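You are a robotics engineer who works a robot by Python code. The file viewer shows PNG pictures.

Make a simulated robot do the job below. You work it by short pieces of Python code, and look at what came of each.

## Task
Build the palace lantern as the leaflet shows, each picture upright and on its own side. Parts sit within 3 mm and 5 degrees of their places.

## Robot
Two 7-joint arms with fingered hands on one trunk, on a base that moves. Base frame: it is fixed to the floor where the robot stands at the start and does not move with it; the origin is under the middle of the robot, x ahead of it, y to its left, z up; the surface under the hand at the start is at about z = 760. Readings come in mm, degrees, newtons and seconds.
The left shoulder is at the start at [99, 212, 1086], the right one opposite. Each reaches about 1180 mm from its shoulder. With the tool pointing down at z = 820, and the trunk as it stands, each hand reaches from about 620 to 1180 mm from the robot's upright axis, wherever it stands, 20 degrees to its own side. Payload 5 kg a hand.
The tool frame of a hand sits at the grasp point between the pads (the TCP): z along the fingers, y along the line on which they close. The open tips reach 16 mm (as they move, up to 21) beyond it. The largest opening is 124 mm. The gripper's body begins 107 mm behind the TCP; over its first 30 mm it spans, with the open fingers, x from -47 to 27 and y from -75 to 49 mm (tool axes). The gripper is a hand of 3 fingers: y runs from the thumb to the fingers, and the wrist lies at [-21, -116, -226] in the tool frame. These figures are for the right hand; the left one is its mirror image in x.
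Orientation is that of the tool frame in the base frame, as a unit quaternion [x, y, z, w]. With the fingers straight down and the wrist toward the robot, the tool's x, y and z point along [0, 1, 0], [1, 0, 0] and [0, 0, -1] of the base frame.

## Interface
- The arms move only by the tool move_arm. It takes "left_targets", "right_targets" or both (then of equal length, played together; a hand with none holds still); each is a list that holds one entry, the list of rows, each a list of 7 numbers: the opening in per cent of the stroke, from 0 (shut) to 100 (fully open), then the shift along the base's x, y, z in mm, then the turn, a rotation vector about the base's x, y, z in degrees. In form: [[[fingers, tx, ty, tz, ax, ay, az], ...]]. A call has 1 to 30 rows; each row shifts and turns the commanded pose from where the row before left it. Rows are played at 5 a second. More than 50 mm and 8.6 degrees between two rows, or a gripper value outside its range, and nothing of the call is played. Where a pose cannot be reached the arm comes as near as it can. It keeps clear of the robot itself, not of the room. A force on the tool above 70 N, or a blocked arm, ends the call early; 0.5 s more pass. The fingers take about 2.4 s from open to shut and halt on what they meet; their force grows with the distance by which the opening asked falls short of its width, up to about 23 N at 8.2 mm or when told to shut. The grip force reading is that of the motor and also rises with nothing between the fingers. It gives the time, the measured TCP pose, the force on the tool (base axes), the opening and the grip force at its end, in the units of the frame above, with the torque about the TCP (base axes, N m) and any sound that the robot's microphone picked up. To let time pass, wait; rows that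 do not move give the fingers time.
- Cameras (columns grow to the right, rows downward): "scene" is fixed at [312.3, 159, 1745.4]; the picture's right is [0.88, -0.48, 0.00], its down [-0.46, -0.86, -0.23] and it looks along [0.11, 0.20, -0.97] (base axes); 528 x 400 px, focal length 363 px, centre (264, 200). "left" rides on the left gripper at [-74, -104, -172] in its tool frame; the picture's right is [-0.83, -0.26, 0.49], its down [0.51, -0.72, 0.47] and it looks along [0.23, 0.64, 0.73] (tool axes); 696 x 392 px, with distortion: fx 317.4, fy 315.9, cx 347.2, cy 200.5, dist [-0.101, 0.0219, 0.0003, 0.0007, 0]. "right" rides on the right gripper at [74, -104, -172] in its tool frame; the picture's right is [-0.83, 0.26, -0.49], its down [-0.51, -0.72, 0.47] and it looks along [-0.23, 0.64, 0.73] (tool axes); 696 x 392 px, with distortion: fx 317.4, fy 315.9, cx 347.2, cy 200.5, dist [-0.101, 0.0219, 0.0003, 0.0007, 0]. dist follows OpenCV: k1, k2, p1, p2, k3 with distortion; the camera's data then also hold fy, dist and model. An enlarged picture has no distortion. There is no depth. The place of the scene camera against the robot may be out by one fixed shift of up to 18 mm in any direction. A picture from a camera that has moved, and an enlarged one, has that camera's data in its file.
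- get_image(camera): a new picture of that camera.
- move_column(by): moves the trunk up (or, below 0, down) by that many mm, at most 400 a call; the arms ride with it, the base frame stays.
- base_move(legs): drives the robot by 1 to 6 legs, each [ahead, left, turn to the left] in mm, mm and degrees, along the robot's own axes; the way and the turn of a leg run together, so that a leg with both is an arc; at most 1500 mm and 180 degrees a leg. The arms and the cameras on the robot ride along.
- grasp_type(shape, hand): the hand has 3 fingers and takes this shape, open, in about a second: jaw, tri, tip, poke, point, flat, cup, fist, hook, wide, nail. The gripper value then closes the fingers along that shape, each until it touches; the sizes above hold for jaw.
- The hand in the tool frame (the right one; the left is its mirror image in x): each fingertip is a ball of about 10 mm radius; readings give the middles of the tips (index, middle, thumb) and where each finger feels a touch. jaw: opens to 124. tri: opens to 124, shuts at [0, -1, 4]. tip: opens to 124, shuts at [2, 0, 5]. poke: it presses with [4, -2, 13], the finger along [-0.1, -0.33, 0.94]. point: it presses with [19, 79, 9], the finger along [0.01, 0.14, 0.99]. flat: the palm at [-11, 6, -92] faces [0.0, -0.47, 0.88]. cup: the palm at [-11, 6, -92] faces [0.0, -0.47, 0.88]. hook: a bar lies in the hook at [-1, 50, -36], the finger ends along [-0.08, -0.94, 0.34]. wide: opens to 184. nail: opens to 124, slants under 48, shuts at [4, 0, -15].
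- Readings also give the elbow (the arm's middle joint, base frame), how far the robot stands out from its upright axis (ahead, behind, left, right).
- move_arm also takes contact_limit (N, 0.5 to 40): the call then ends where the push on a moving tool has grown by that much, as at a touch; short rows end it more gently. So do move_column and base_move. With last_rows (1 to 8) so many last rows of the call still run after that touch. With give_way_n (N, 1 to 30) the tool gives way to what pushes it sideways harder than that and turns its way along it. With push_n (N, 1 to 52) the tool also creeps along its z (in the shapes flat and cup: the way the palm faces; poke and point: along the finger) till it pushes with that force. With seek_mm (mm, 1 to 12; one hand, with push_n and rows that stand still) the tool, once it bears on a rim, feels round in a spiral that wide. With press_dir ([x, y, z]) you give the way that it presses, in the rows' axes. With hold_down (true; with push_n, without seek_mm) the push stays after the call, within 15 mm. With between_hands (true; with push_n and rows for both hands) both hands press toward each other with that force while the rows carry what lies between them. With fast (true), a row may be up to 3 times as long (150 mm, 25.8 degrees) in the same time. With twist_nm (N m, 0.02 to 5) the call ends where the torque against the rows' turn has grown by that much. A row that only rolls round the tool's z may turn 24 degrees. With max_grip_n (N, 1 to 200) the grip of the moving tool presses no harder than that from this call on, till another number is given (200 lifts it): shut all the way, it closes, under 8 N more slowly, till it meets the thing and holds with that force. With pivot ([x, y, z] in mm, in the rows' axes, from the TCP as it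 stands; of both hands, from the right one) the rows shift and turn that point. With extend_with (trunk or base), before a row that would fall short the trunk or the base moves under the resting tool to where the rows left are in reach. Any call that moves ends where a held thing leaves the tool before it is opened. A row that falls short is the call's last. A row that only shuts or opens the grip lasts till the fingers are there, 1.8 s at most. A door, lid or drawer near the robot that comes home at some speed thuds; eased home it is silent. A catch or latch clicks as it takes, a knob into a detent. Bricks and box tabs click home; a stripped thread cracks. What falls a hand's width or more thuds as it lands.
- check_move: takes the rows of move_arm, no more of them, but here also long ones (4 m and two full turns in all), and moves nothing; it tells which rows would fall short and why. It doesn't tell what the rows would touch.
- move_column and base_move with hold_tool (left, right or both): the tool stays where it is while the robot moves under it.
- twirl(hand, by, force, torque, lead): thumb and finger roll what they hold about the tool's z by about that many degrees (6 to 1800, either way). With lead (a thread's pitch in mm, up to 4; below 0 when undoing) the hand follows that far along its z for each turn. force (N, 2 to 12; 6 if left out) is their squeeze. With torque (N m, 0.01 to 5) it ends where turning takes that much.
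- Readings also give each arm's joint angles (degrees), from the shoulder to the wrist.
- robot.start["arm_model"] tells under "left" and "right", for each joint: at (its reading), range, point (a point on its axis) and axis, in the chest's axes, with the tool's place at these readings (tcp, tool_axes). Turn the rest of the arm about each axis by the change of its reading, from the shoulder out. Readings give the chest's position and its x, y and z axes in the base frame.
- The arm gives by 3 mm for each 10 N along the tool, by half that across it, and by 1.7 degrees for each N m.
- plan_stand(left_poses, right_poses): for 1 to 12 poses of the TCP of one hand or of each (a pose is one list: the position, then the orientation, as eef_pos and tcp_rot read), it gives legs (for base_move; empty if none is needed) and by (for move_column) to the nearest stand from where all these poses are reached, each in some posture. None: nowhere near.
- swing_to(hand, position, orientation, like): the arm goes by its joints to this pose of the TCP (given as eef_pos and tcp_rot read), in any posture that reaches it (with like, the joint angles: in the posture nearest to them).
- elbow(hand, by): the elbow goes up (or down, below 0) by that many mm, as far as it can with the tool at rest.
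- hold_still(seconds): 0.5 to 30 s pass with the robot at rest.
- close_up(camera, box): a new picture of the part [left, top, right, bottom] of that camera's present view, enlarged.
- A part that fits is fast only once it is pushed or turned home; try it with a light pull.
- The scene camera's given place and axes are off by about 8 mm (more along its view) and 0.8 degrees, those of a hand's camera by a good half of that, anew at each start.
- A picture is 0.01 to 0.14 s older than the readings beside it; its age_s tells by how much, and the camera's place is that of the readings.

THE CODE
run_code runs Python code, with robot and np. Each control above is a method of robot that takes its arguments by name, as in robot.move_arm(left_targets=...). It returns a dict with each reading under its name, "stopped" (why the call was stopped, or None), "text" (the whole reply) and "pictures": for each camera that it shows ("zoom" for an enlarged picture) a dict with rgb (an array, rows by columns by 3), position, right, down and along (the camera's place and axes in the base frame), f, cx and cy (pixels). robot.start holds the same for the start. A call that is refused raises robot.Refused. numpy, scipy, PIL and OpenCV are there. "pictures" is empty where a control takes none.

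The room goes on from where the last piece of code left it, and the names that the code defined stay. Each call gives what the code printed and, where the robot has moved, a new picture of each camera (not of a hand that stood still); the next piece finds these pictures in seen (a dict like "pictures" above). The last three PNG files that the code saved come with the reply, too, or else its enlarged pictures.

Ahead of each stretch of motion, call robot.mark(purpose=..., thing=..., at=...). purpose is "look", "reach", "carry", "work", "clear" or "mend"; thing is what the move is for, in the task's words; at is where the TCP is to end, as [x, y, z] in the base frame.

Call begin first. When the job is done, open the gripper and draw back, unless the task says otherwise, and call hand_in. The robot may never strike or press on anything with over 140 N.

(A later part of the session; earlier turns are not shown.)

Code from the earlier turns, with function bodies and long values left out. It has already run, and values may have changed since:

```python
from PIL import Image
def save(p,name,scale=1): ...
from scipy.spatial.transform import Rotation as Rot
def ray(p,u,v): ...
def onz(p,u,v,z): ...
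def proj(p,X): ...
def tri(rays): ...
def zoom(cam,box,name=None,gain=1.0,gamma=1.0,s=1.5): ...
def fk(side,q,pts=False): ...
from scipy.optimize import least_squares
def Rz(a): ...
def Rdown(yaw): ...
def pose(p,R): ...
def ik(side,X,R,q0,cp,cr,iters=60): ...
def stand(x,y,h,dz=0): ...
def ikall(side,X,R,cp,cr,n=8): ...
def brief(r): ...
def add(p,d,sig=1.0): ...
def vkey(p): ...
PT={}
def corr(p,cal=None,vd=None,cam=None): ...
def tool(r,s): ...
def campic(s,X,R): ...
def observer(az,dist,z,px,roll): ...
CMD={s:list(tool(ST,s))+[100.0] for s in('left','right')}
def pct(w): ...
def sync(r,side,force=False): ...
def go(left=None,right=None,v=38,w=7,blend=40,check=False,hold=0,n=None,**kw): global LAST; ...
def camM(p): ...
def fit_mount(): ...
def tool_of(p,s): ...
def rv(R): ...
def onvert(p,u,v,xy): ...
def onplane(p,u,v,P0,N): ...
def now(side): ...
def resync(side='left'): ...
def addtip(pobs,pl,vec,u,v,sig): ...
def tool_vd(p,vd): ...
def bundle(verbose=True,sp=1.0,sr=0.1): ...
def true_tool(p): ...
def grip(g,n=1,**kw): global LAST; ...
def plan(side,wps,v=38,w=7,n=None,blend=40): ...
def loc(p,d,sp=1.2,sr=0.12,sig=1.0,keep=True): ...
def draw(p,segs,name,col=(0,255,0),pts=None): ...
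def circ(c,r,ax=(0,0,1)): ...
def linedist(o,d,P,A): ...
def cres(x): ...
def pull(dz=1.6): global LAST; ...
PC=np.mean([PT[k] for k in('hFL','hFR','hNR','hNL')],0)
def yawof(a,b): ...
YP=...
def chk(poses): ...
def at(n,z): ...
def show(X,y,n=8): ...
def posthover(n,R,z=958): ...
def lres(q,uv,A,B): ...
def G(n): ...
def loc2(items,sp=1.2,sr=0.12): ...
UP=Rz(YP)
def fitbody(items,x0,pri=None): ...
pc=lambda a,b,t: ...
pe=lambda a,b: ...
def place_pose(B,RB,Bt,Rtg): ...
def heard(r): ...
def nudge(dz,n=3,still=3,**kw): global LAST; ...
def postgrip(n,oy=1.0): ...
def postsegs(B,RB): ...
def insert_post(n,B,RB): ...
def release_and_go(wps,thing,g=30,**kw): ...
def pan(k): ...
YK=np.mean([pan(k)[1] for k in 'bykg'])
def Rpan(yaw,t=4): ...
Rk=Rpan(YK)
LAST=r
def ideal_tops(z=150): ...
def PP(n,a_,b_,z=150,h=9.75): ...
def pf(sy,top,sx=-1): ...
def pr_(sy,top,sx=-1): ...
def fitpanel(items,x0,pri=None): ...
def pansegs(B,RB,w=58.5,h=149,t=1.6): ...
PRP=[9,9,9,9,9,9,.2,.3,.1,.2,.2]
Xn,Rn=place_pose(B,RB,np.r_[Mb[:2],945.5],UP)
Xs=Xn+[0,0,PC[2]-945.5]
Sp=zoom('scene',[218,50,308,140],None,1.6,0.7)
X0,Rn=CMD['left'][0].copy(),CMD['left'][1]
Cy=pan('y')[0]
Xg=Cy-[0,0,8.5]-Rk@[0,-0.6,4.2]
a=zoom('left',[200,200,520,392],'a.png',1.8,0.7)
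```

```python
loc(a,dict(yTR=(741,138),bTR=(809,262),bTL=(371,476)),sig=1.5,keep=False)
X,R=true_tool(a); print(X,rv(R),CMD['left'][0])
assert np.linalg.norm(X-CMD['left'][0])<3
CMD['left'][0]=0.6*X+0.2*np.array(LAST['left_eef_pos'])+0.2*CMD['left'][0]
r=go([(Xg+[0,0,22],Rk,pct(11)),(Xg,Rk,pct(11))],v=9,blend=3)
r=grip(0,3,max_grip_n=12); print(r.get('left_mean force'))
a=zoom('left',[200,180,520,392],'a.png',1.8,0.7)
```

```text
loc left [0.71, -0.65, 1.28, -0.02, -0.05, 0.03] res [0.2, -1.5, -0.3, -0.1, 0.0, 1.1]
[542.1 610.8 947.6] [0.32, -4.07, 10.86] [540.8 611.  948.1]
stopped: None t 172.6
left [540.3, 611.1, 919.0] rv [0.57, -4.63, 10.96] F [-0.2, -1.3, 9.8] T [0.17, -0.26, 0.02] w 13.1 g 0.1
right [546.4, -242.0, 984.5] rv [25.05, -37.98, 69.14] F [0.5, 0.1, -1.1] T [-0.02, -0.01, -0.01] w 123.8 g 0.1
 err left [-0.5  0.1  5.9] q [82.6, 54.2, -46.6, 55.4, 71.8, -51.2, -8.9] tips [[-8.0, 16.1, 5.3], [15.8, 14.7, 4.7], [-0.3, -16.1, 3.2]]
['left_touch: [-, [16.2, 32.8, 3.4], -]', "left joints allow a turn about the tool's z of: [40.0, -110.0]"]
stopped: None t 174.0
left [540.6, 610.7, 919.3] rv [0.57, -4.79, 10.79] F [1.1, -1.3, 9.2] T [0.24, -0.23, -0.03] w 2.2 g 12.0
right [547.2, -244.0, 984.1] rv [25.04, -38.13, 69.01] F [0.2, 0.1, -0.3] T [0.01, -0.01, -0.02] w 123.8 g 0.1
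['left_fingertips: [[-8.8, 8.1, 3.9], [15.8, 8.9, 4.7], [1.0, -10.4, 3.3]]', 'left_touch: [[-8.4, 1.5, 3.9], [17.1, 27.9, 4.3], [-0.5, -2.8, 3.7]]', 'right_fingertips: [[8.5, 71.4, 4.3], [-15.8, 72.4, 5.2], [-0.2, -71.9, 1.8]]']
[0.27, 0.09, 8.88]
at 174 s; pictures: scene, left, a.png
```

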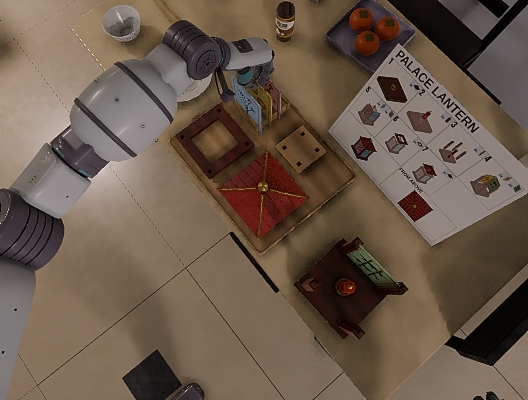

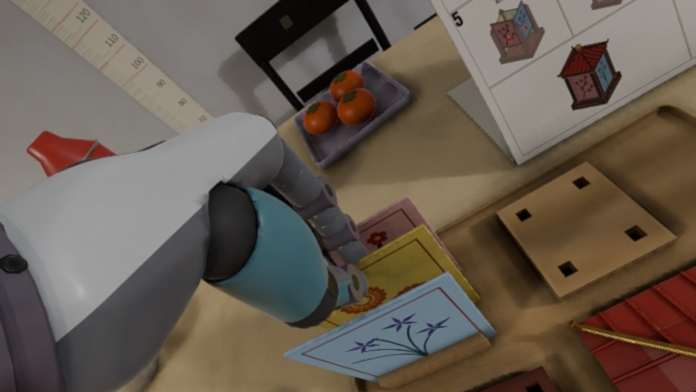

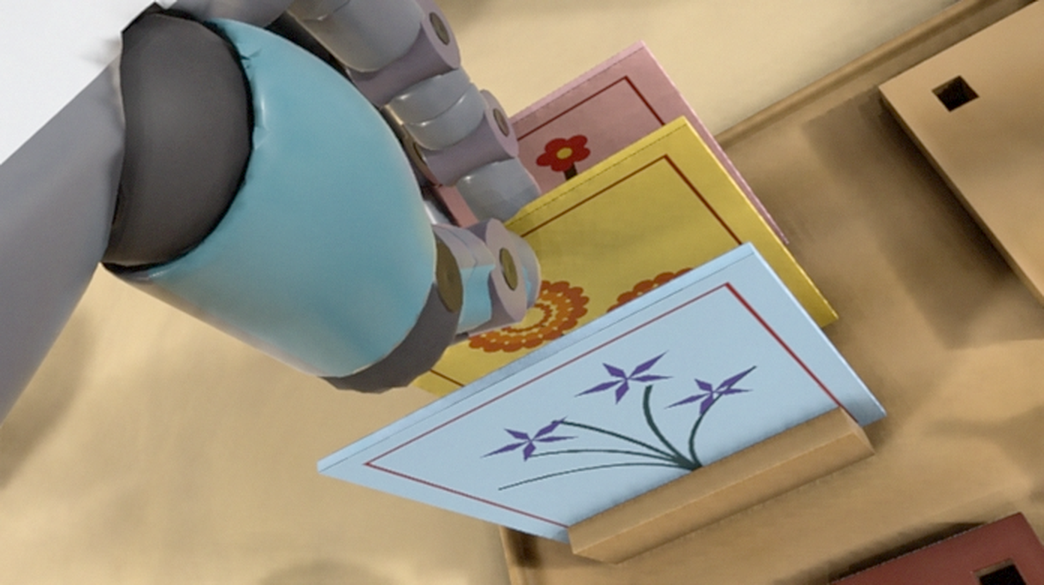

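```python
loc(a,dict(bTR=(751,245),bTL=(319,465)),sig=1.5,keep=False)
X,R=true_tool(a); print(X,rv(R))
yt=onz(corr(a),684,119,917.4); print(yt,PT['yTR'],R.T@(Cy-X))
b=zoom('right',[200,115,260,170],'b.png',1.8,0.7)
c=zoom('left',[310,225,400,315],'c.png',1.8,0.7)
```

```text
loc left [1.0, -0.29, 0.28, -0.02, -0.04, 0.02] res [-0.3, -0.8, 0.4, 0.5]
[541.7 611.8 919.4] [0.71, -4.91, 10.89]
[553.9 553.7 917.4] [551.8 553.2 917.4] [-0.6 -1.4  1.9]
at 174 s; pictures: b.png, c.png
```

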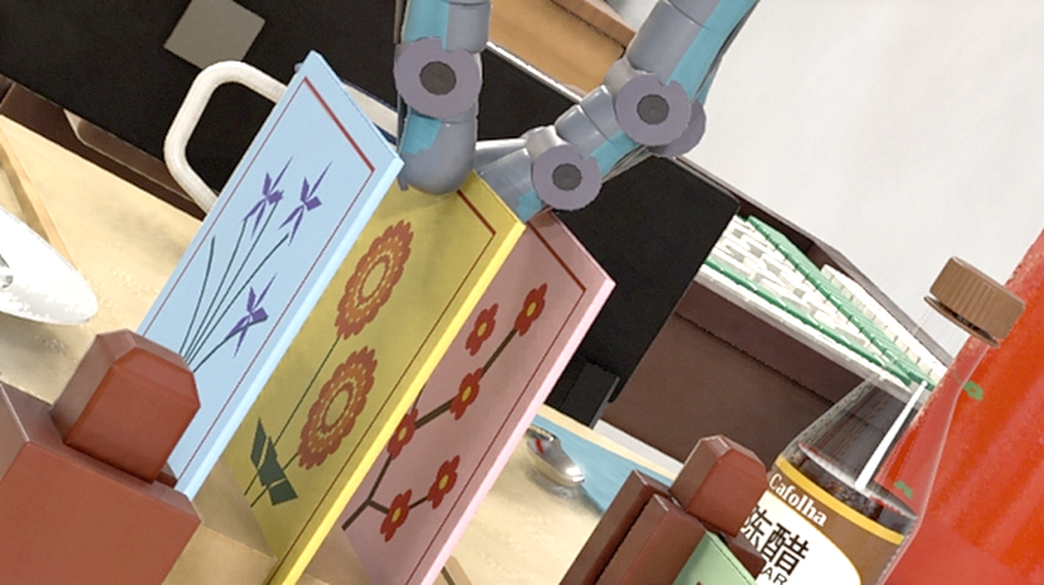

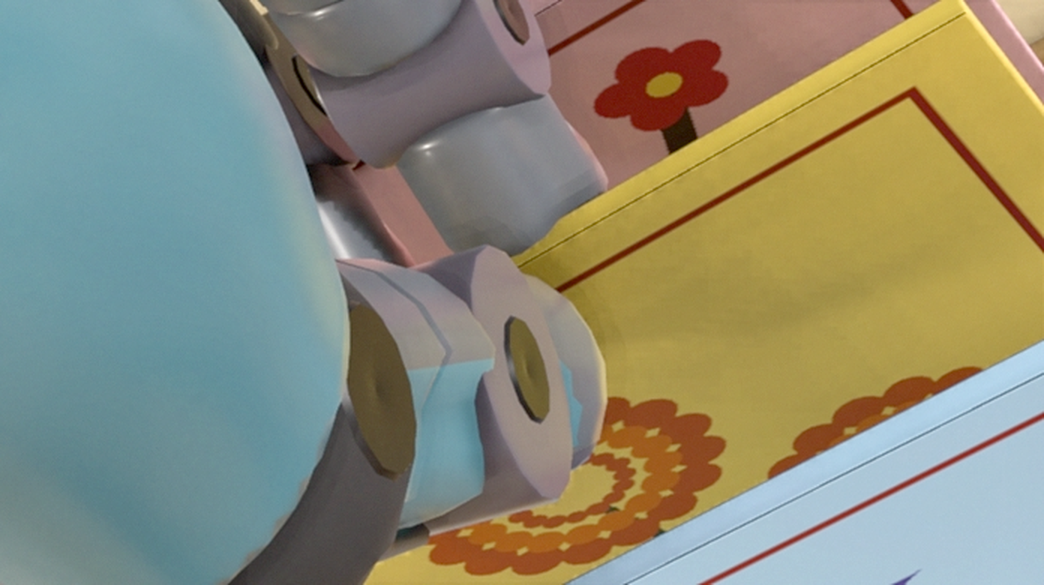

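```python
X0,R_=CMD['left'][0].copy(),CMD['left'][1]
Rk2=Rpan(YK,13)
Cy2=Cy+Rz(YK)@[0.8,0,0]
Xg2=Cy2-Rk2@[0,-1.8,-2.6]
print(Xg2,Xg)
robot.mark(purpose='mend',thing='yellow panel',at=list(Xg2))
r=go([(X0+[0,0,6.5],R_,0)],n=2)
r=grip(pct(8),1)
r=go([(Xg2+[0,0,1.5],Rk2,pct(8)),(Xg2,Rk2,pct(8),1)],v=3,w=2.5,blend=0.5,hold=2,contact_limit=4)
a=zoom('left',[200,180,520,392],'a.png',1.8,0.7)
b=zoom('right',[200,115,260,170],'b.png',1.8,0.7)
```

```text
[543.6 611.5 915.3] [540.8 611.  913.1]
stopped: None t 174.6
left [540.2, 609.7, 918.6] rv [0.41, -4.46, 10.79] F [0.3, -0.1, 0.1] T [0.01, -0.07, 0.0] w 2.4 g 12.5
right [546.0, -242.1, 985.0] rv [24.95, -38.04, 68.91] F [-0.1, -0.8, 0.8] T [0.0, -0.04, -0.01] w 123.8 g 0.1
 err left [-0.6 -1.3 -1. ] q [82.8, 54.3, -46.6, 55.7, 71.7, -51.7, -8.8] tips [[-8.8, 8.1, 3.9], [15.8, 8.9, 4.7], [1.0, -10.4, 3.3]]
['left_touch: [[-8.1, 0.9, 3.4], [16.2, 1.3, 3.2], [-0.2, -1.8, 3.1]]', "left joints allow a turn about the tool's z of: [40.0, -120.0]"]
stopped: None t 175.7
left [540.3, 609.5, 918.7] rv [0.32, -3.9, 10.8] F [-0.1, -0.7, 1.4] T [0.0, -0.01, 0.02] w 7.0 g 0.0
right [546.1, -242.0, 985.2] rv [24.95, -38.04, 68.91] F [0.4, 0.0, -0.3] T [0.02, 0.0, 0.02] w 123.8 g 0.2
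['left_fingertips: [[-8.9, 10.3, 5.0], [15.6, 11.7, 4.0], [-0.7, -13.0, 3.3]]', 'left_touch: [-, [16.9, 32.3, 3.9], -]', 'right_fingertips: [[8.5, 71.4, 4.3], [-15.8, 72.4, 5.2], [-0.2, -71.9, 1.8]]']
stopped: None t 178.1
left [543.1, 611.2, 914.0] rv [1.06, -12.77, 10.65] F [-0.1, -0.1, 1.1] T [-0.03, -0.03, -0.03] w 10.2 g 0.0
right [546.0, -242.0, 985.0] rv [24.95, -38.04, 68.91] F [-0.5, 0.8, 0.5] T [-0.01, -0.02, 0.03] w 123.8 g 0.0
 err left [-0.5 -0.3 -1.3] q [77.5, 57.3, -45.2, 60.9, 73.4, -41.3, -7.7] tips [[-9.6, 12.6, 4.6], [15.5, 12.7, 4.1], [-0.1, -15.7, 3.3]]
['left_mean force: [0.0, 0.19, 0.34]', 'left_touch: [-, [15.6, 31.6, 4.9], -]', "left joints allow a turn about the tool's z of: [50.0, -130.0]"]
at 178 s; pictures: scene, left, a.png, b.png
```

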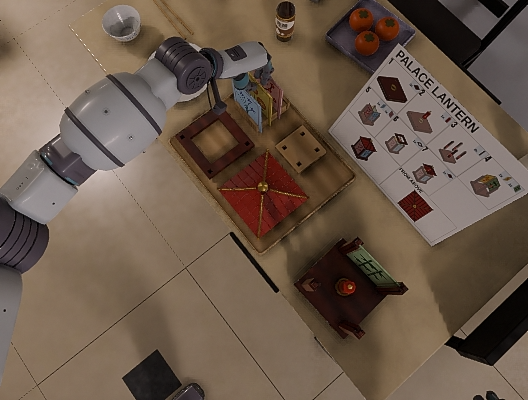

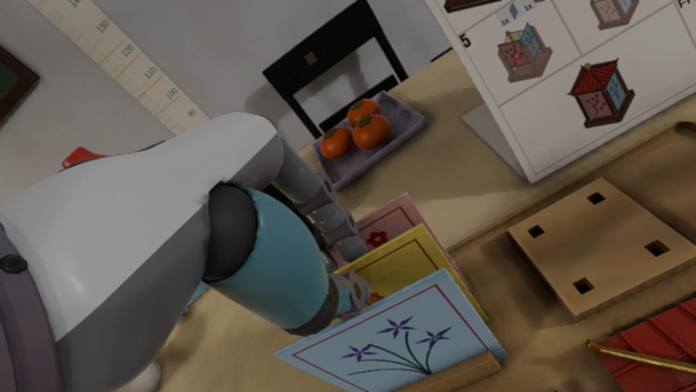

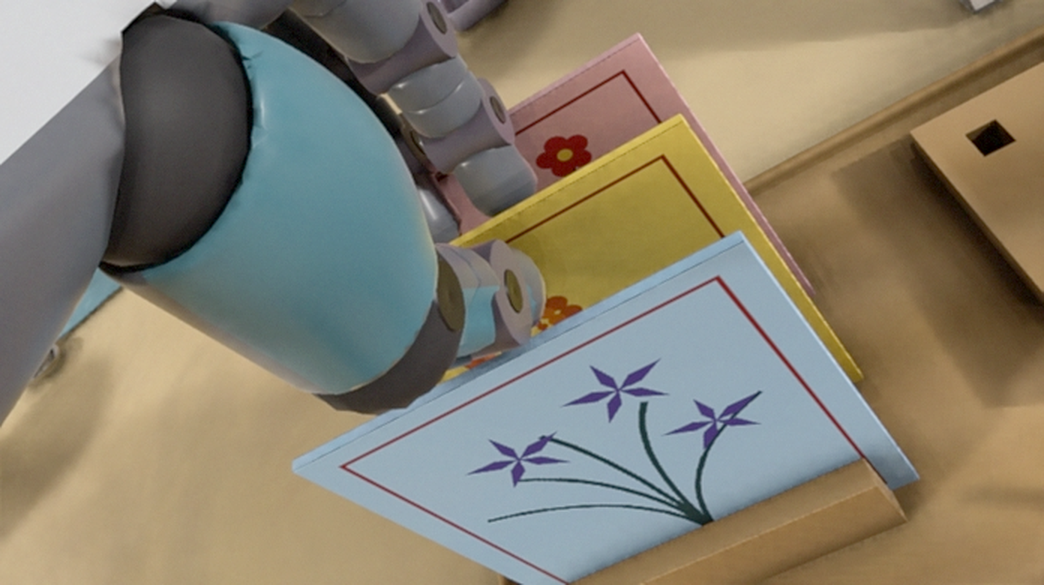

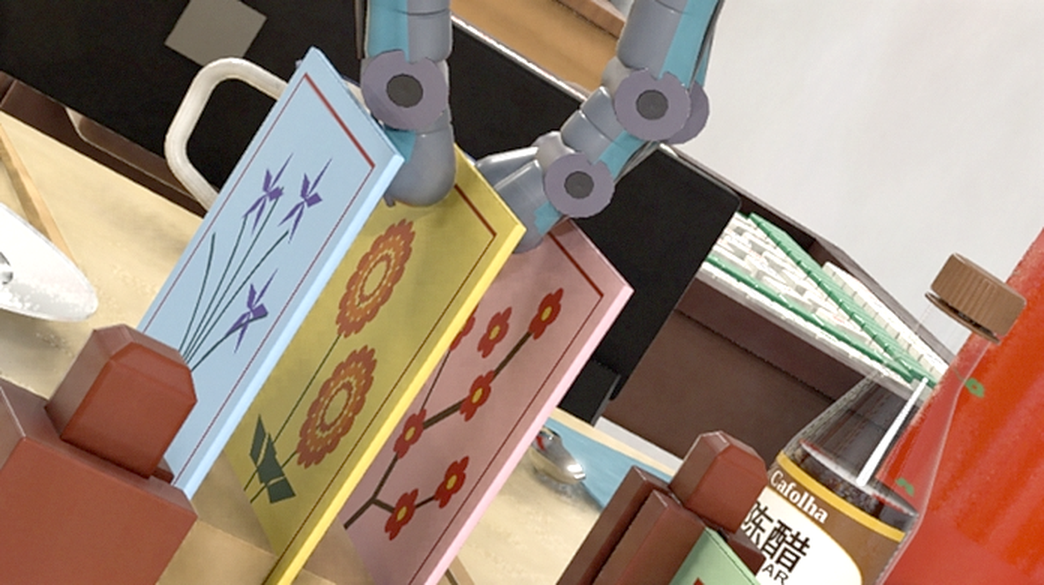

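```python
r=grip(0,3,max_grip_n=12); print(r.get('left_mean force'))
X0=CMD['left'][0].copy()
Ml=(at('hFL',0)+at('hNL',0))/2
Rt=Rpan(YP-90,13); Xh=Ml+[0,0,964+149.5]-Rt@[0,-1.8,-2.6]
W=[(X0+[0,0,35],Rk2,0,11),(X0+[0,0,168],Rk2,0,28),(X0+[-4,-60,215],Rz(-8)@Rk2,0),(Xh+[3,50,22],Rt,0),(Xh,Rt,0,25)]
go(W,v=40,blend=20,check=True)
```

```text
stopped: None t 179.5
left [540.1, 610.0, 913.2] rv [1.06, -12.76, 10.57] F [-2.8, -1.6, -0.6] T [-0.06, 0.04, 0.02] w 1.3 g 11.9
right [546.0, -241.9, 985.1] rv [24.95, -38.04, 68.91] F [-0.2, -0.3, 0.2] T [0.03, 0.0, -0.03] w 123.8 g 0.0
['left_fingertips: [[-9.0, 7.7, 3.8], [15.4, 9.0, 4.5], [0.5, -11.1, 3.1]]', 'left_touch: [[-9.3, 0.9, 2.5], [15.9, 1.0, 2.1], [0.0, -3.3, 5.2]]', 'right_fingertips: [[8.5, 71.4, 4.3], [-15.8, 72.4, 5.2], [-0.2, -71.9, 1.8]]']
[-0.73, -0.07, 0.29]
26 every row is in reach
left fingertips at the last pose, as now bent (base frame): [[472.0, 120.0, 1109.0], [496.0, 125.0, 1109.0], [476.0, 140.0, 1105.0]]
at 180 s; pictures: scene, left
```

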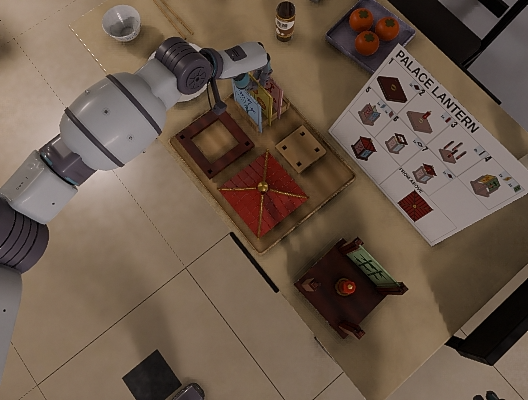

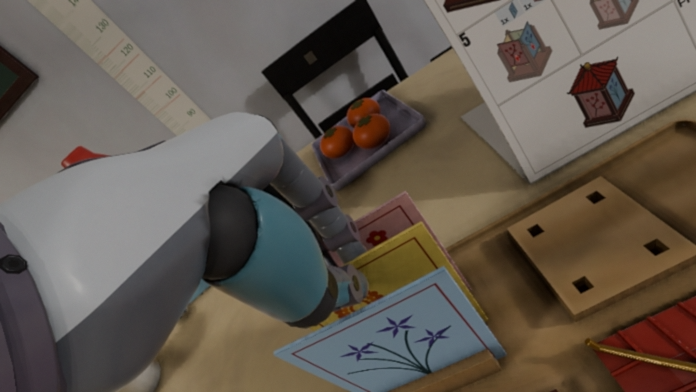

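```python
a0=zoom('left',[290,180,530,392],None,1.8,0.7)
robot.mark(purpose='carry',thing='yellow panel',at=list(Xh))
r=go([(X0+[0,0,45],Rk2,0)],v=11,hold=2)
a=zoom('left',[290,180,530,392],None,1.8,0.7)
Image.fromarray(np.vstack([a0['rgb'][:450],a['rgb'][:450]])).save('a.png')
b=zoom('right',[195,95,275,180],'b.png',1.8,0.7)
```

```text
stopped: None t 181.8
left [542.3, 610.0, 960.2] rv [1.06, -12.76, 10.57] F [-0.2, 1.5, -0.1] T [-0.02, 0.02, 0.02] w 1.1 g 12.0
right [546.1, -241.9, 985.0] rv [24.95, -38.04, 68.91] F [0.5, -0.1, 0.7] T [0.01, 0.04, 0.01] w 123.8 g 0.1
 err left [-1.3 -1.5 -0.1] q [80.0, 58.3, -44.4, 63.0, 72.3, -45.2, -6.0] tips [[-9.0, 7.7, 3.8], [15.7, 7.9, 3.7], [0.5, -11.1, 3.1]]
['left_mean force: [-0.13, 0.25, -0.25]', 'left_touch: [[-8.8, 1.4, 3.6], [16.3, 1.2, 2.6], [-0.7, -1.9, 4.0]]', "left joints allow a turn about the tool's z of: [50.0, -130.0]"]
at 182 s; pictures: scene, left, a.png, b.png
```

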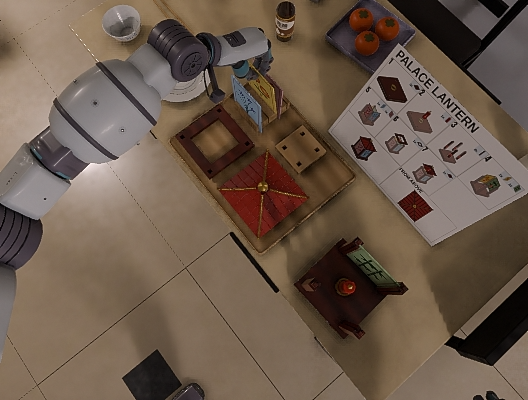

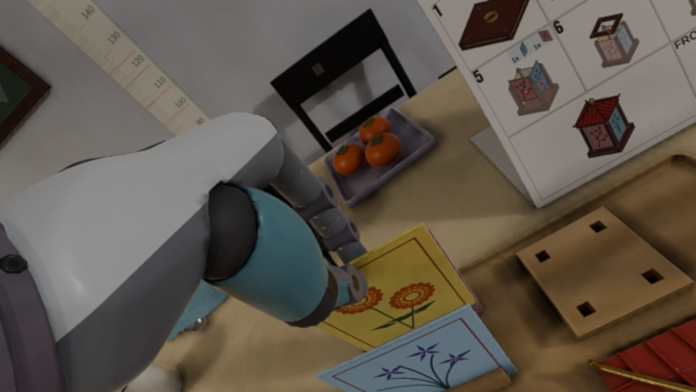

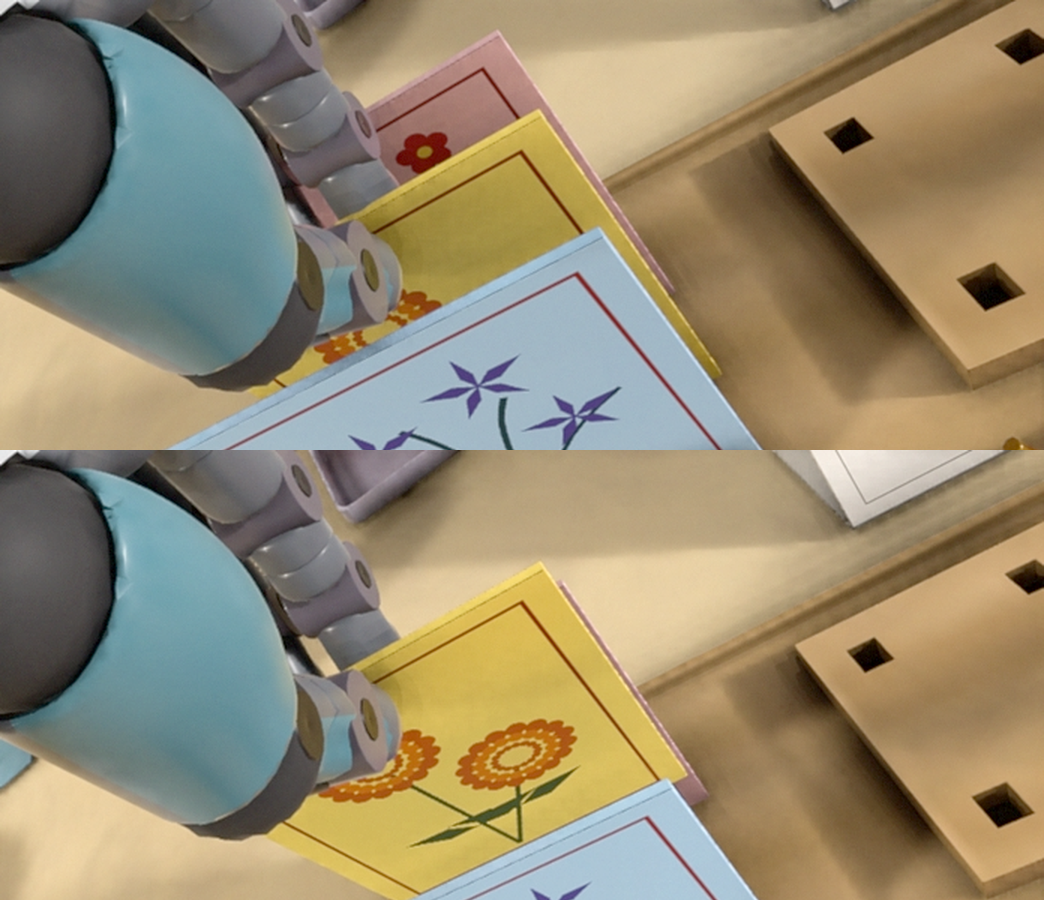

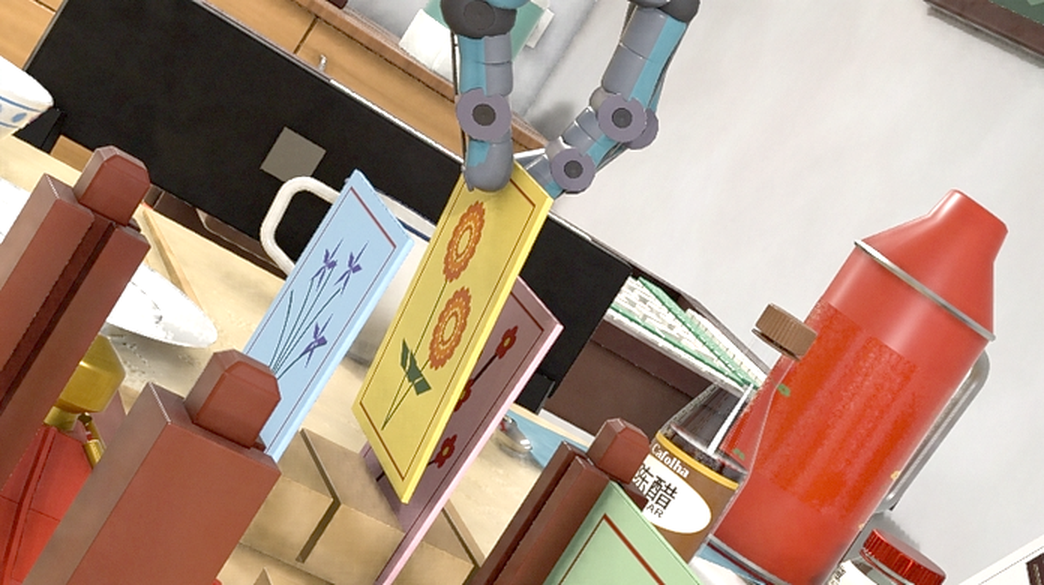

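```python
X0=CMD['left'][0].copy(); Rk3=Rpan(YK,4.6)
Rt=Rpan(YP-90,4.6); Xh=Ml+[0,0,965+149.5]-Rt@[0,-1.0,-2.0]
W=[(X0+[0,0,35],Rk3,0,15),(X0+[0,0,125],Rk3,0,28),(X0+[-4,-60,178],Rz(-8)@Rk3,0),(Xh+[3,50,22],Rt,0),(Xh,Rt,0,20)]
n=len(plan('left',W,38,6,None,20)[0]); print(n)
r=go(W,v=38,w=6,blend=20,hold=min(4,30-n))
La=zoom('left',[290,170,530,392],'a.png',2.0,0.7)
Ra=zoom('right',[150,20,350,215],'b.png',1.8,0.7)
```

```text
26
stopped: None t 187.9
left [477.4, 132.2, 1113.2] rv [-2.97, -3.84, -76.16] F [0.1, -0.9, -0.2] T [0.02, 0.0, 0.01] w 1.2 g 12.4
right [546.1, -242.0, 984.9] rv [24.95, -38.04, 68.91] F [-0.2, -0.4, 0.2] T [-0.04, 0.0, -0.03] w 123.8 g 0.0
 err left [-2.1 -0.4  0.6] q [92.0, 43.5, -46.4, 88.9, 103.3, -88.1, -45.9] tips [[-7.8, 8.5, 4.3], [15.7, 7.9, 3.7], [1.6, -10.4, 3.4]]
['left_mean force: [0.13, 0.01, -0.43]', 'left_touch: [[-8.3, -0.2, 3.8], [15.9, 1.1, 2.8], [0.6, -2.6, 4.5]]', "left joints allow a turn about the tool's z of: [120.0, -210.0]"]
at 188 s; pictures: scene, left, a.png, b.png
```

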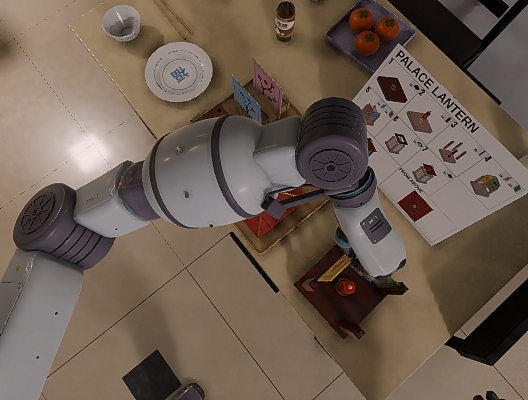

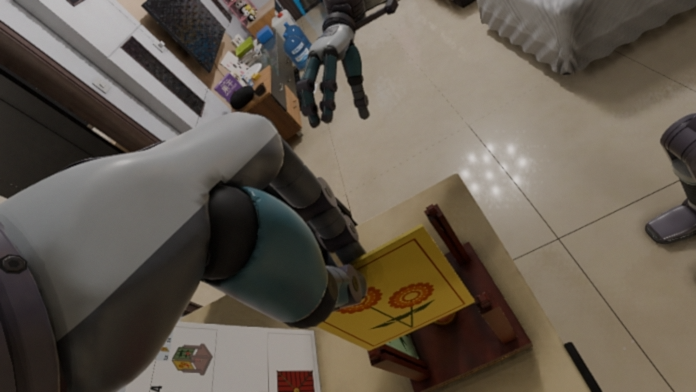

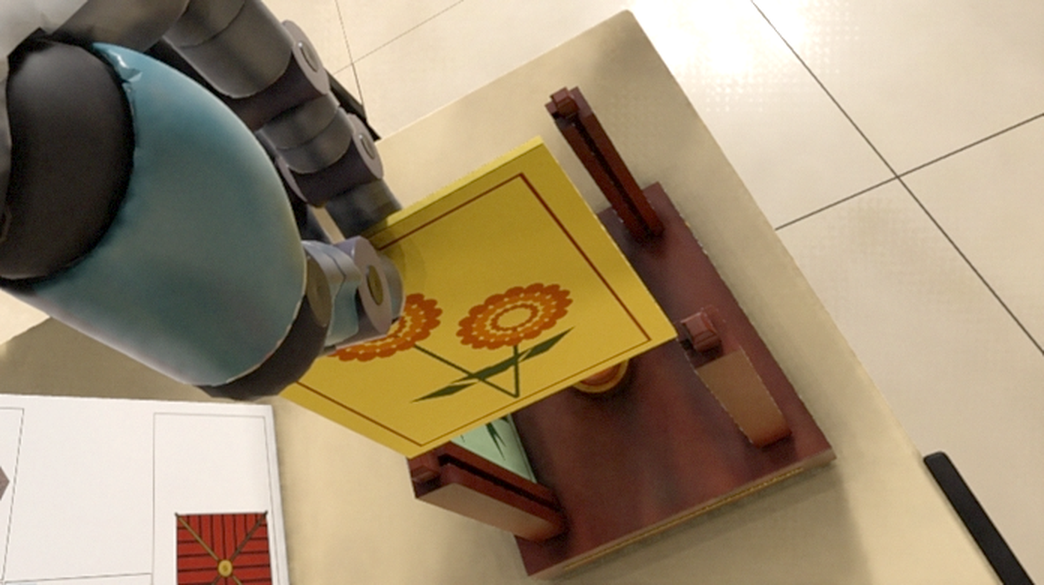

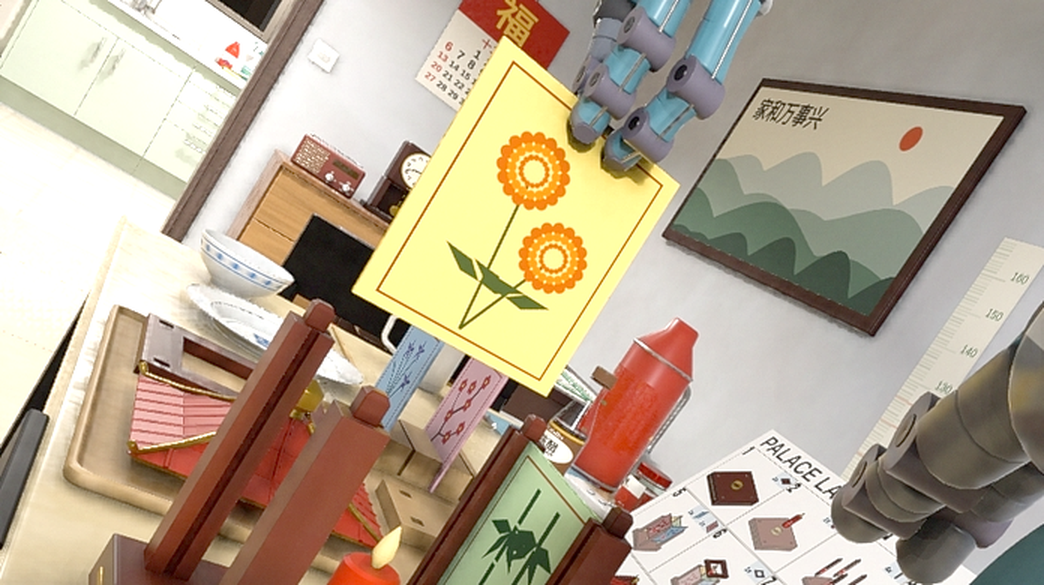

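```python
Lb=zoom('left',[355,280,540,392],'a.png',2.2,0.65)
Rb=zoom('right',[170,105,285,190],'b.png',1.4,0.75)
Rt_=zoom('right',[220,25,330,100],'c.png',1.2,0.9)
```

```text
at 188 s; pictures: a.png, b.png, c.png
```

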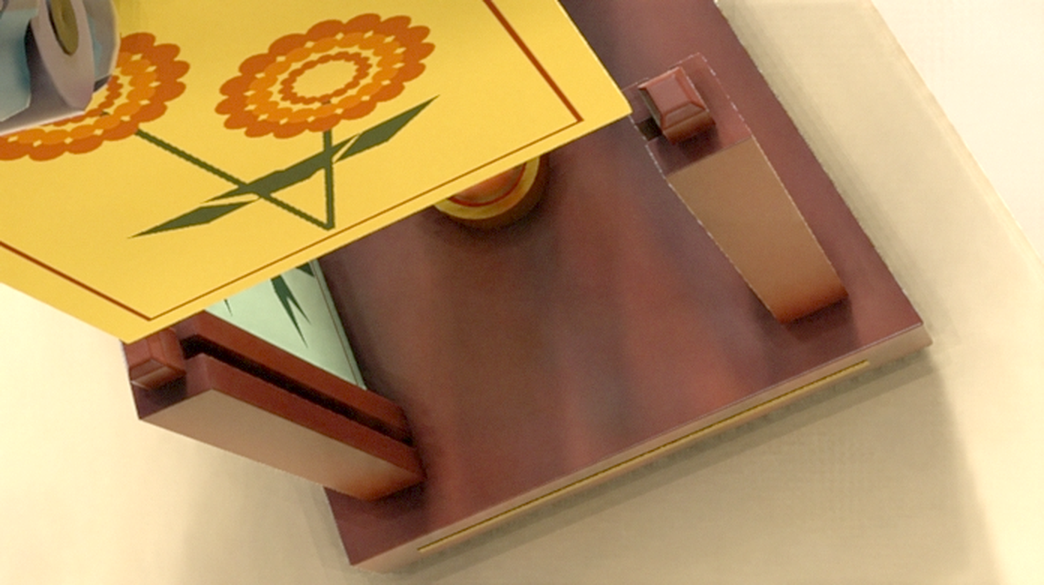

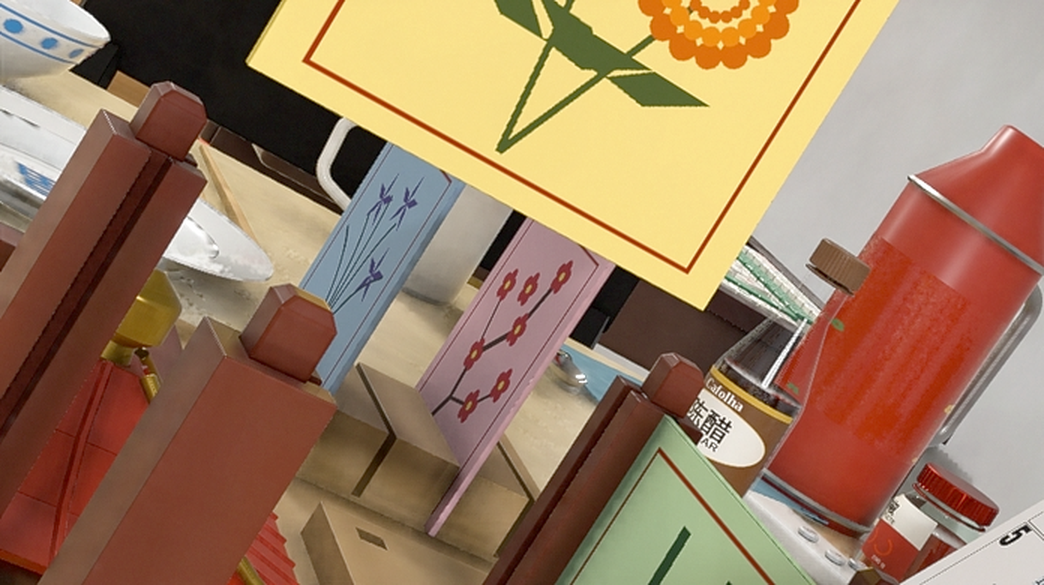

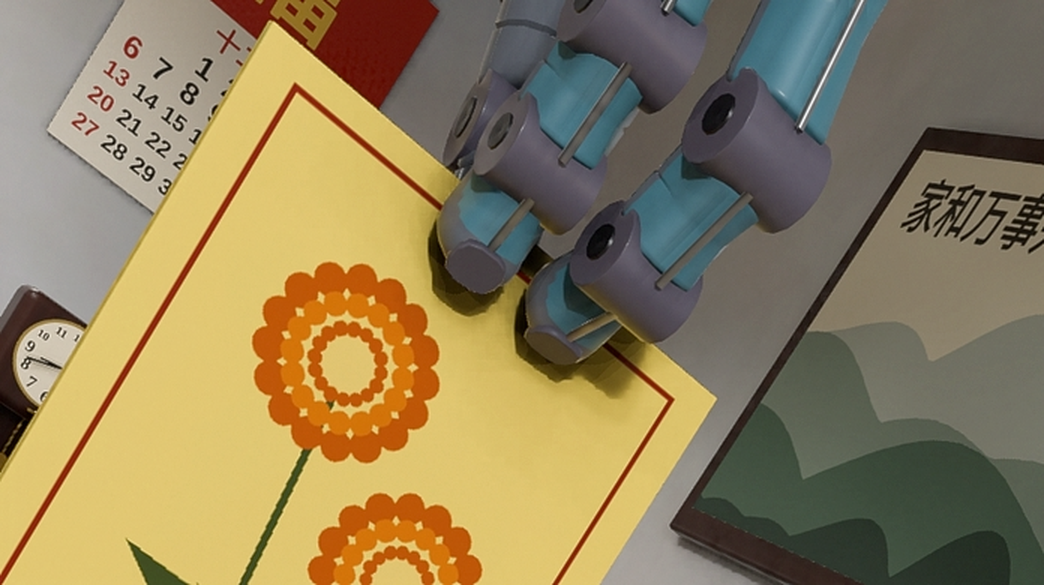

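```python
def fitbody(items,x0,pri=None,U=None):
    U=UP if U is None else U
    def f(x):
        R=U@Rot.from_rotvec(x[3:6],degrees=True).as_matrix(); out=[]
        W=lambda l: x[:3]+R@np.array(l(x[6:]) if callable(l) else l,float)
        for p,l,uv in items:
            q=corr(p)
            out+= [lres(q,uv,W(l[0]),W(l[1]))] if isinstance(l,tuple) else list(proj(q,W(l))-uv)
        return np.r_[out,(x-x0)/pri] if pri is not None else np.array(out)
    s=least_squares(f,np.array(x0,float),loss='soft_l1',f_scale=2)
    sd=np.sqrt(np.diag(np.linalg.pinv(s.jac.T@s.jac)))
    print('fit',s.x.round(2).tolist(),'\n sd',sd[:6].round(2).tolist(),'\n res',s.fun[:len(s.fun)-(len(x0) if pri is not None else 0)].round(1).tolist())
    return s.x[:3],U@Rot.from_rotvec(s.x[3:6],degrees=True).as_matrix(),s.x[6:]
def headoff(p,n,d):
    o=np.array([UP.T@(onz(corr(p),*uv,942.6)-PP(n,*k)) for k,uv in d.items()])[:,:2]; print(n,'head offset u,v',o.round(1).tolist()); return o.mean(0)
dNL={(-1,-1):(700,53),(-1,1):(752,139),(1,1):(666,176)}; dFL={(1,1):(139,419),(-1,1):(211,390)}
loc2([(Lb,'cNL',(924,323)),(Lb,'cFL',(352,566)),(La,'cNR',(659,182))]+[(Lb,PP('NL',*k),uv) for k,uv in dNL.items()]+[(Lb,PP('FL',*k),uv) for k,uv in dFL.items()])
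loc2([(Rb,PP('NL',-1,1),(103,109)),(Rb,PP('NL',1,-1),(207,180)),(Rb,PP('NR',-1,1),(205,317)),(Rb,PP('NR',1,-1),(336,405)),(Rb,PP('FL',-1,1),(619,376)),(Ra,'cNL',(115,533))])
headoff(Lb,'NL',dNL); headoff(Lb,'FL',dFL)
UL=Rz(YP-90); PE=[58.8,149.1,1.55,8.7,6.8]
IT=[(Lb,pf(-1,0),(630,113)),(Lb,pf(1,0),(128,344)),(Lb,pr_(-1,0),(581,120)),(Lb,pr_(1,0),(149,319)),(La,pf(-1,1),(542,143)),(La,pr_(-1,1),(521,174)),
 (Rb,pf(-1,0,1),(248,65)),(Rb,pf(1,0,1),(703,310)),(Rb,pr_(-1,0,1),(306,61)),(Rb,pr_(1,0,1),(686,272)),
 (Rt_,pf(-1,1,1),(274,20)),(Rt_,pf(1,1,1),(717,398)),(Rt_,pr_(-1,1,1),(297,87)),(Rt_,pr_(1,1,1),(671,400))]
B,RB,ex=fitbody(IT,np.r_[Ml[:2],964,0,0,0,PE],PRP,UL)
print([UP.T@(B+RB@[0,y,0]-Ml) for y in(58.6,-58.6)])
```

```text
loc left [0.36, 0.1, -0.23, 0.14, -0.03, 0.02] res [1.0, 1.2, -1.4, 0.0, -0.7, -0.8, -0.0, 0.4, -0.0, -2.6, -1.5, 1.0, 0.6, 1.8, 1.3, -3.0]
loc right [3.08, -0.0, -0.7, 0.07, 0.05, 0.15] res [-0.2, -0.5, 1.0, 1.3, -0.2, -0.8, 0.7, 2.4, -1.2, -1.9, -0.9, -0.9]
NL head offset u,v [[-0.1, -0.1], [0.3, 0.4], [-0.4, -0.1]]
FL head offset u,v [[0.0, -0.4], [0.5, 0.4]]
fit [480.34, 136.25, 968.51, 0.89, 0.53, -0.49, 59.02, 148.81, 1.41, 9.05, 7.0] 
 sd [0.09, 0.15, 0.13, 0.05, 0.11, 0.1] 
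 res [1.4, -0.9, 0.8, -0.6, 0.2, 0.3, 1.1, 0.7, 1.1, 0.5, 0.0, -0.3, 1.5, 0.8, -0.3, 0.7, 0.1, -0.2, 1.4, -0.4, 1.2, 1.9, 0.5, -0.6, -0.6, -0.3, 1.1, -0.8]
[array([ 60.3,   1.7, 969.4]), array([-56.9,   2.7, 967.6])]
at 188 s; pictures: none, as the robot has not moved
```

```python
Xn,Rn=place_pose(B,RB,np.r_[Ml[:2],946.5],UL); print(Xn,rv(Rn))
robot.mark(purpose='carry',thing='yellow panel',at=list(Xn-[0,0,154]))
r=go([(Xn+[0,0,13],Rn,0,3),(Xn,Rn,0,4)],v=3,blend=1,hold=3)
Lb=zoom('left',[350,275,535,387],'a.png',2.2,0.65)
Rb=zoom('right',[170,110,285,195],'b.png',1.4,0.75)
La=zoom('left',[290,170,530,392],'c.png',2.0,0.7)
```

```text
[ 480.2  131.9 1090.6] [-4.14, -3.77, -75.43]
stopped: None t 190.4
left [479.2, 133.1, 1090.3] rv [-4.1, -3.75, -75.57] F [0.8, -0.6, -0.2] T [0.03, 0.01, 0.0] w 1.6 g 12.5
right [546.1, -241.9, 984.9] rv [24.95, -38.04, 68.91] F [-0.2, 0.1, -0.3] T [-0.01, 0.01, 0.01] w 123.8 g 0.1
 err left [-1.   1.2 -0.3] q [90.1, 43.4, -46.5, 88.7, 102.7, -86.9, -46.5] tips [[-7.8, 8.5, 4.3], [16.4, 9.0, 4.1], [1.6, -10.4, 3.4]]
['left_mean force: [0.42, -0.21, 0.0]', 'left_touch: [[-8.1, 0.1, 3.0], [15.7, 1.1, 4.2], [-0.4, -2.5, 3.6]]', "left joints allow a turn about the tool's z of: [130.0, -210.0]"]
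at 190 s; pictures: scene, left, a.png, b.png, c.png
```

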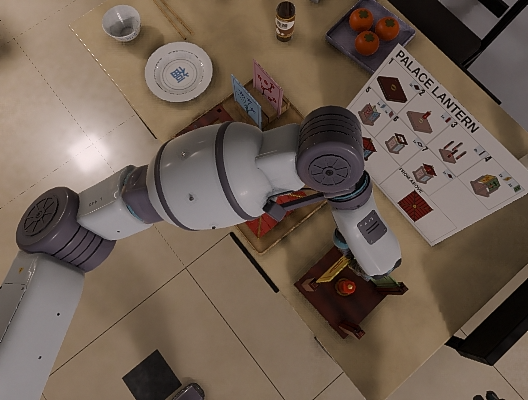

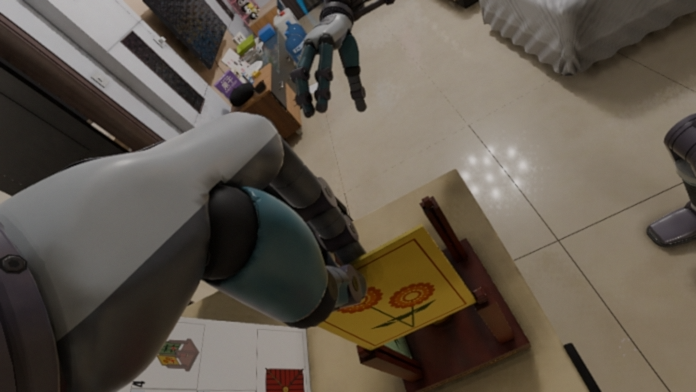

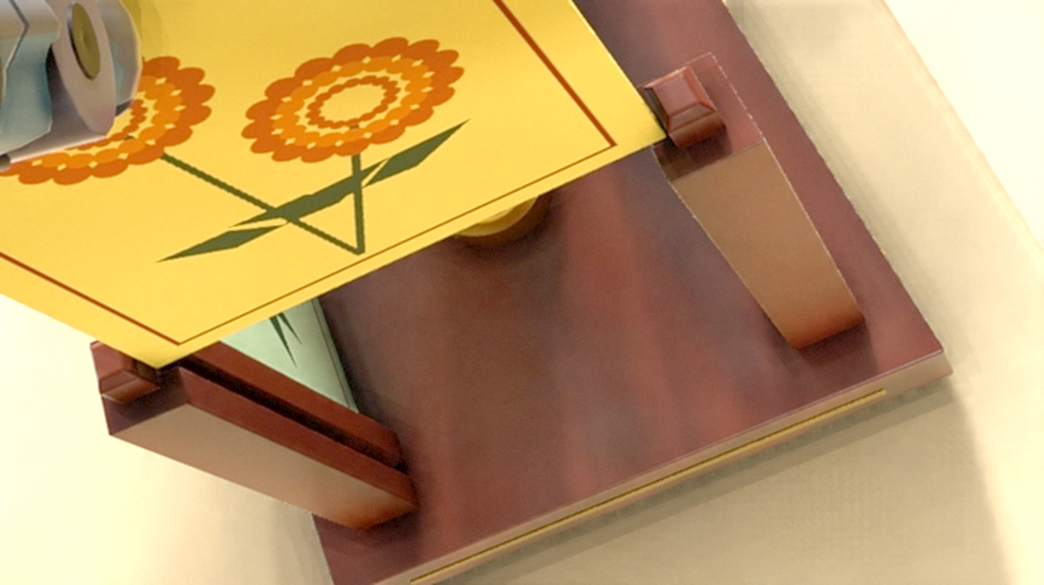

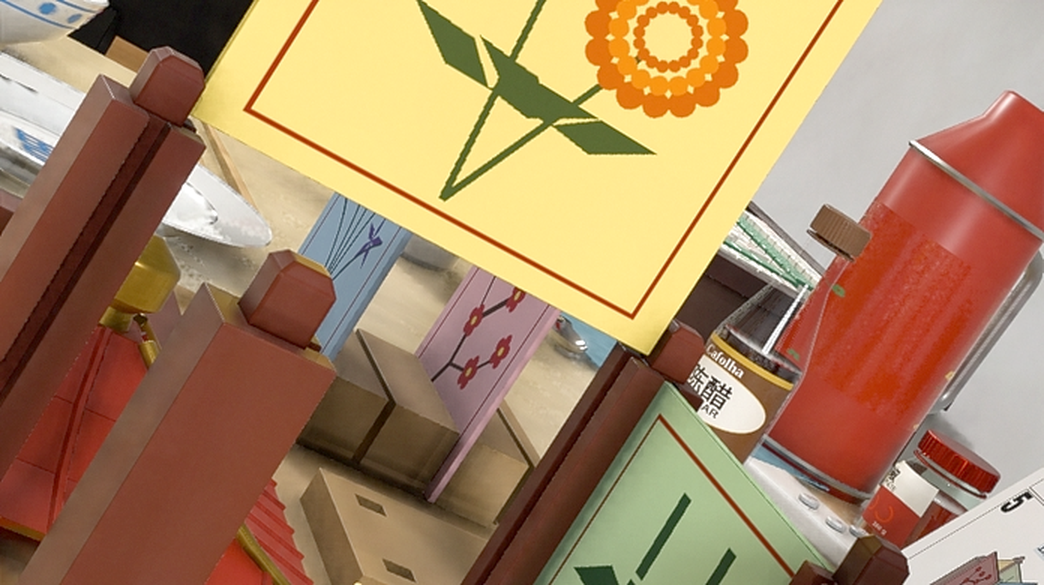

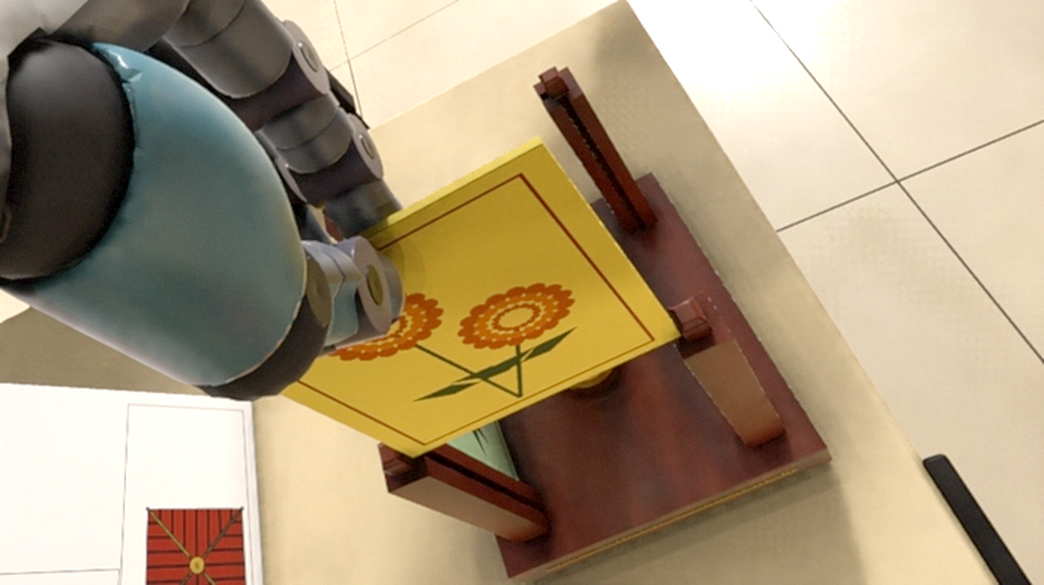

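```python
dNL={(-1,-1):(711,52),(-1,1):(764,142),(1,1):(672,182)}; dFL={(1,1):(110,435),(-1,1):(188,402),(1,-1):(91,343)}
loc2([(Lb,'cNL',(944,350)),(La,'cFL',(509,577)),(La,'cNR',(651,172))]+[(Lb,PP('NL',*k),uv) for k,uv in dNL.items()]+[(Lb,PP('FL',*k),uv) for k,uv in dFL.items()])
loc2([(Rb,PP('NL',-1,1),(100,74)),(Rb,PP('NL',1,-1),(206,145)),(Rb,PP('NR',-1,1),(204,282)),(Rb,PP('NR',1,-1),(336,372)),(Rb,PP('FL',-1,1),(618,343))])
headoff(Lb,'NL',dNL); headoff(Lb,'FL',dFL)
PE=[59,148.9,1.5,9.0,7.0]
IT=[(Lb,pf(-1,0),(666,137)),(Lb,pf(1,0),(157,369)),(Lb,pr_(-1,0),(615,145)),(Lb,pr_(1,0),(178,344)),(La,pf(-1,1),(542,144)),(La,pr_(-1,1),(521,175)),
 (Rb,pf(-1,0,1),(191,113)),(Rb,pf(1,0,1),(647,356)),(Rb,pr_(-1,0,1),(247,109)),(Rb,pr_(1,0,1),(631,317))]
B,RB,ex=fitbody(IT,np.r_[Ml[:2],946,0,0,0,PE],PRP,UL)
print([UP.T@(B+RB@[0,y,0]-Ml) for y in(59,-59)])
```

```text
loc left [-0.57, -0.08, 0.17, 0.13, 0.05, 0.01] res [0.3, 0.5, -0.7, 0.3, 0.4, -0.0, -0.1, 0.7, 0.6, -1.9, -1.0, 0.4, 1.1, 0.1, 0.5, -1.8, -1.4, 1.3]
loc right [2.43, 0.29, -1.22, 0.11, -0.05, 0.08] res [0.5, -0.9, 0.2, 1.3, -0.2, -0.2, 0.3, 1.5, -1.0, -2.6]
NL head offset u,v [[-0.1, -0.1], [0.3, 0.3], [-0.2, 0.0]]
FL head offset u,v [[0.3, -0.1], [0.2, 0.3], [-0.4, -0.1]]
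fit [479.25, 134.59, 945.21, -0.5, 0.35, -0.35, 59.06, 148.89, 1.46, 9.0, 6.97] 
 sd [0.09, 0.13, 0.14, 0.07, 0.14, 0.11] 
 res [-0.5, 0.1, 1.1, -0.7, -0.4, 0.2, 1.1, 0.8, 0.4, 0.4, -0.2, -0.6, -1.0, 0.1, 0.5, -0.2, 0.5, -0.6, 1.7, 0.5]
[array([ 59.3,   0.5, 944.7]), array([-58.7,   1.2, 945.7])]
at 190 s; pictures: none, as the robot has not moved
```

```python
RBh=UL@Rot.from_rotvec([-0.35,0.35,-0.35],degrees=True).as_matrix()
Xn,Rn=place_pose(B,RBh,np.r_[Ml[:2],945.2],UL); print(Xn,rv(Rn))
r=go([(Xn,Rn,0,1.0),(Xn+[0,0,-14],Rn,0,2.5)],v=2,w=0.4,blend=0.5,hold=2,contact_limit=3)
Lb=zoom('left',[350,275,535,387],'a.png',2.2,0.65)
Rb=zoom('right',[170,110,285,195],'b.png',1.4,0.75)
```

```text
[ 479.1  131.7 1090.6] [-4.07, -4.31, -75.09]
stopped: stopped in row 9 (left hand): the force on the tool changed by as much as was asked; the commanded pose now lies on the row's line, as far along as the tool got t 192.6
left [476.8, 129.9, 1082.1] rv [-4.01, -4.18, -75.22] F [0.4, 0.5, 1.0] T [-0.01, 0.03, -0.02] w 1.7 g 12.6
right [545.9, -242.0, 984.9] rv [24.95, -38.04, 68.91] F [-0.3, 0.1, -0.2] T [0.01, 0.02, 0.04] w 123.8 g 0.0
 err left [0. 0. 0.] q [89.0, 43.8, -46.2, 89.5, 102.3, -85.8, -46.5] tips [[-8.6, 7.2, 3.7], [16.0, 8.9, 4.6], [0.9, -9.9, 2.8]]
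['left_touch: [[-7.1, 0.0, 2.9], [17.0, 0.5, 4.1], [1.1, -2.1, 4.5]]', "left joints allow a turn about the tool's z of: [130.0, -210.0]", "stopped in row 9 (left hand): the force on the tool changed by as much as was asked; the commanded pose now lies on the row's line, as far along as the tool got"]
at 193 s; pictures: scene, left, a.png, b.png
```

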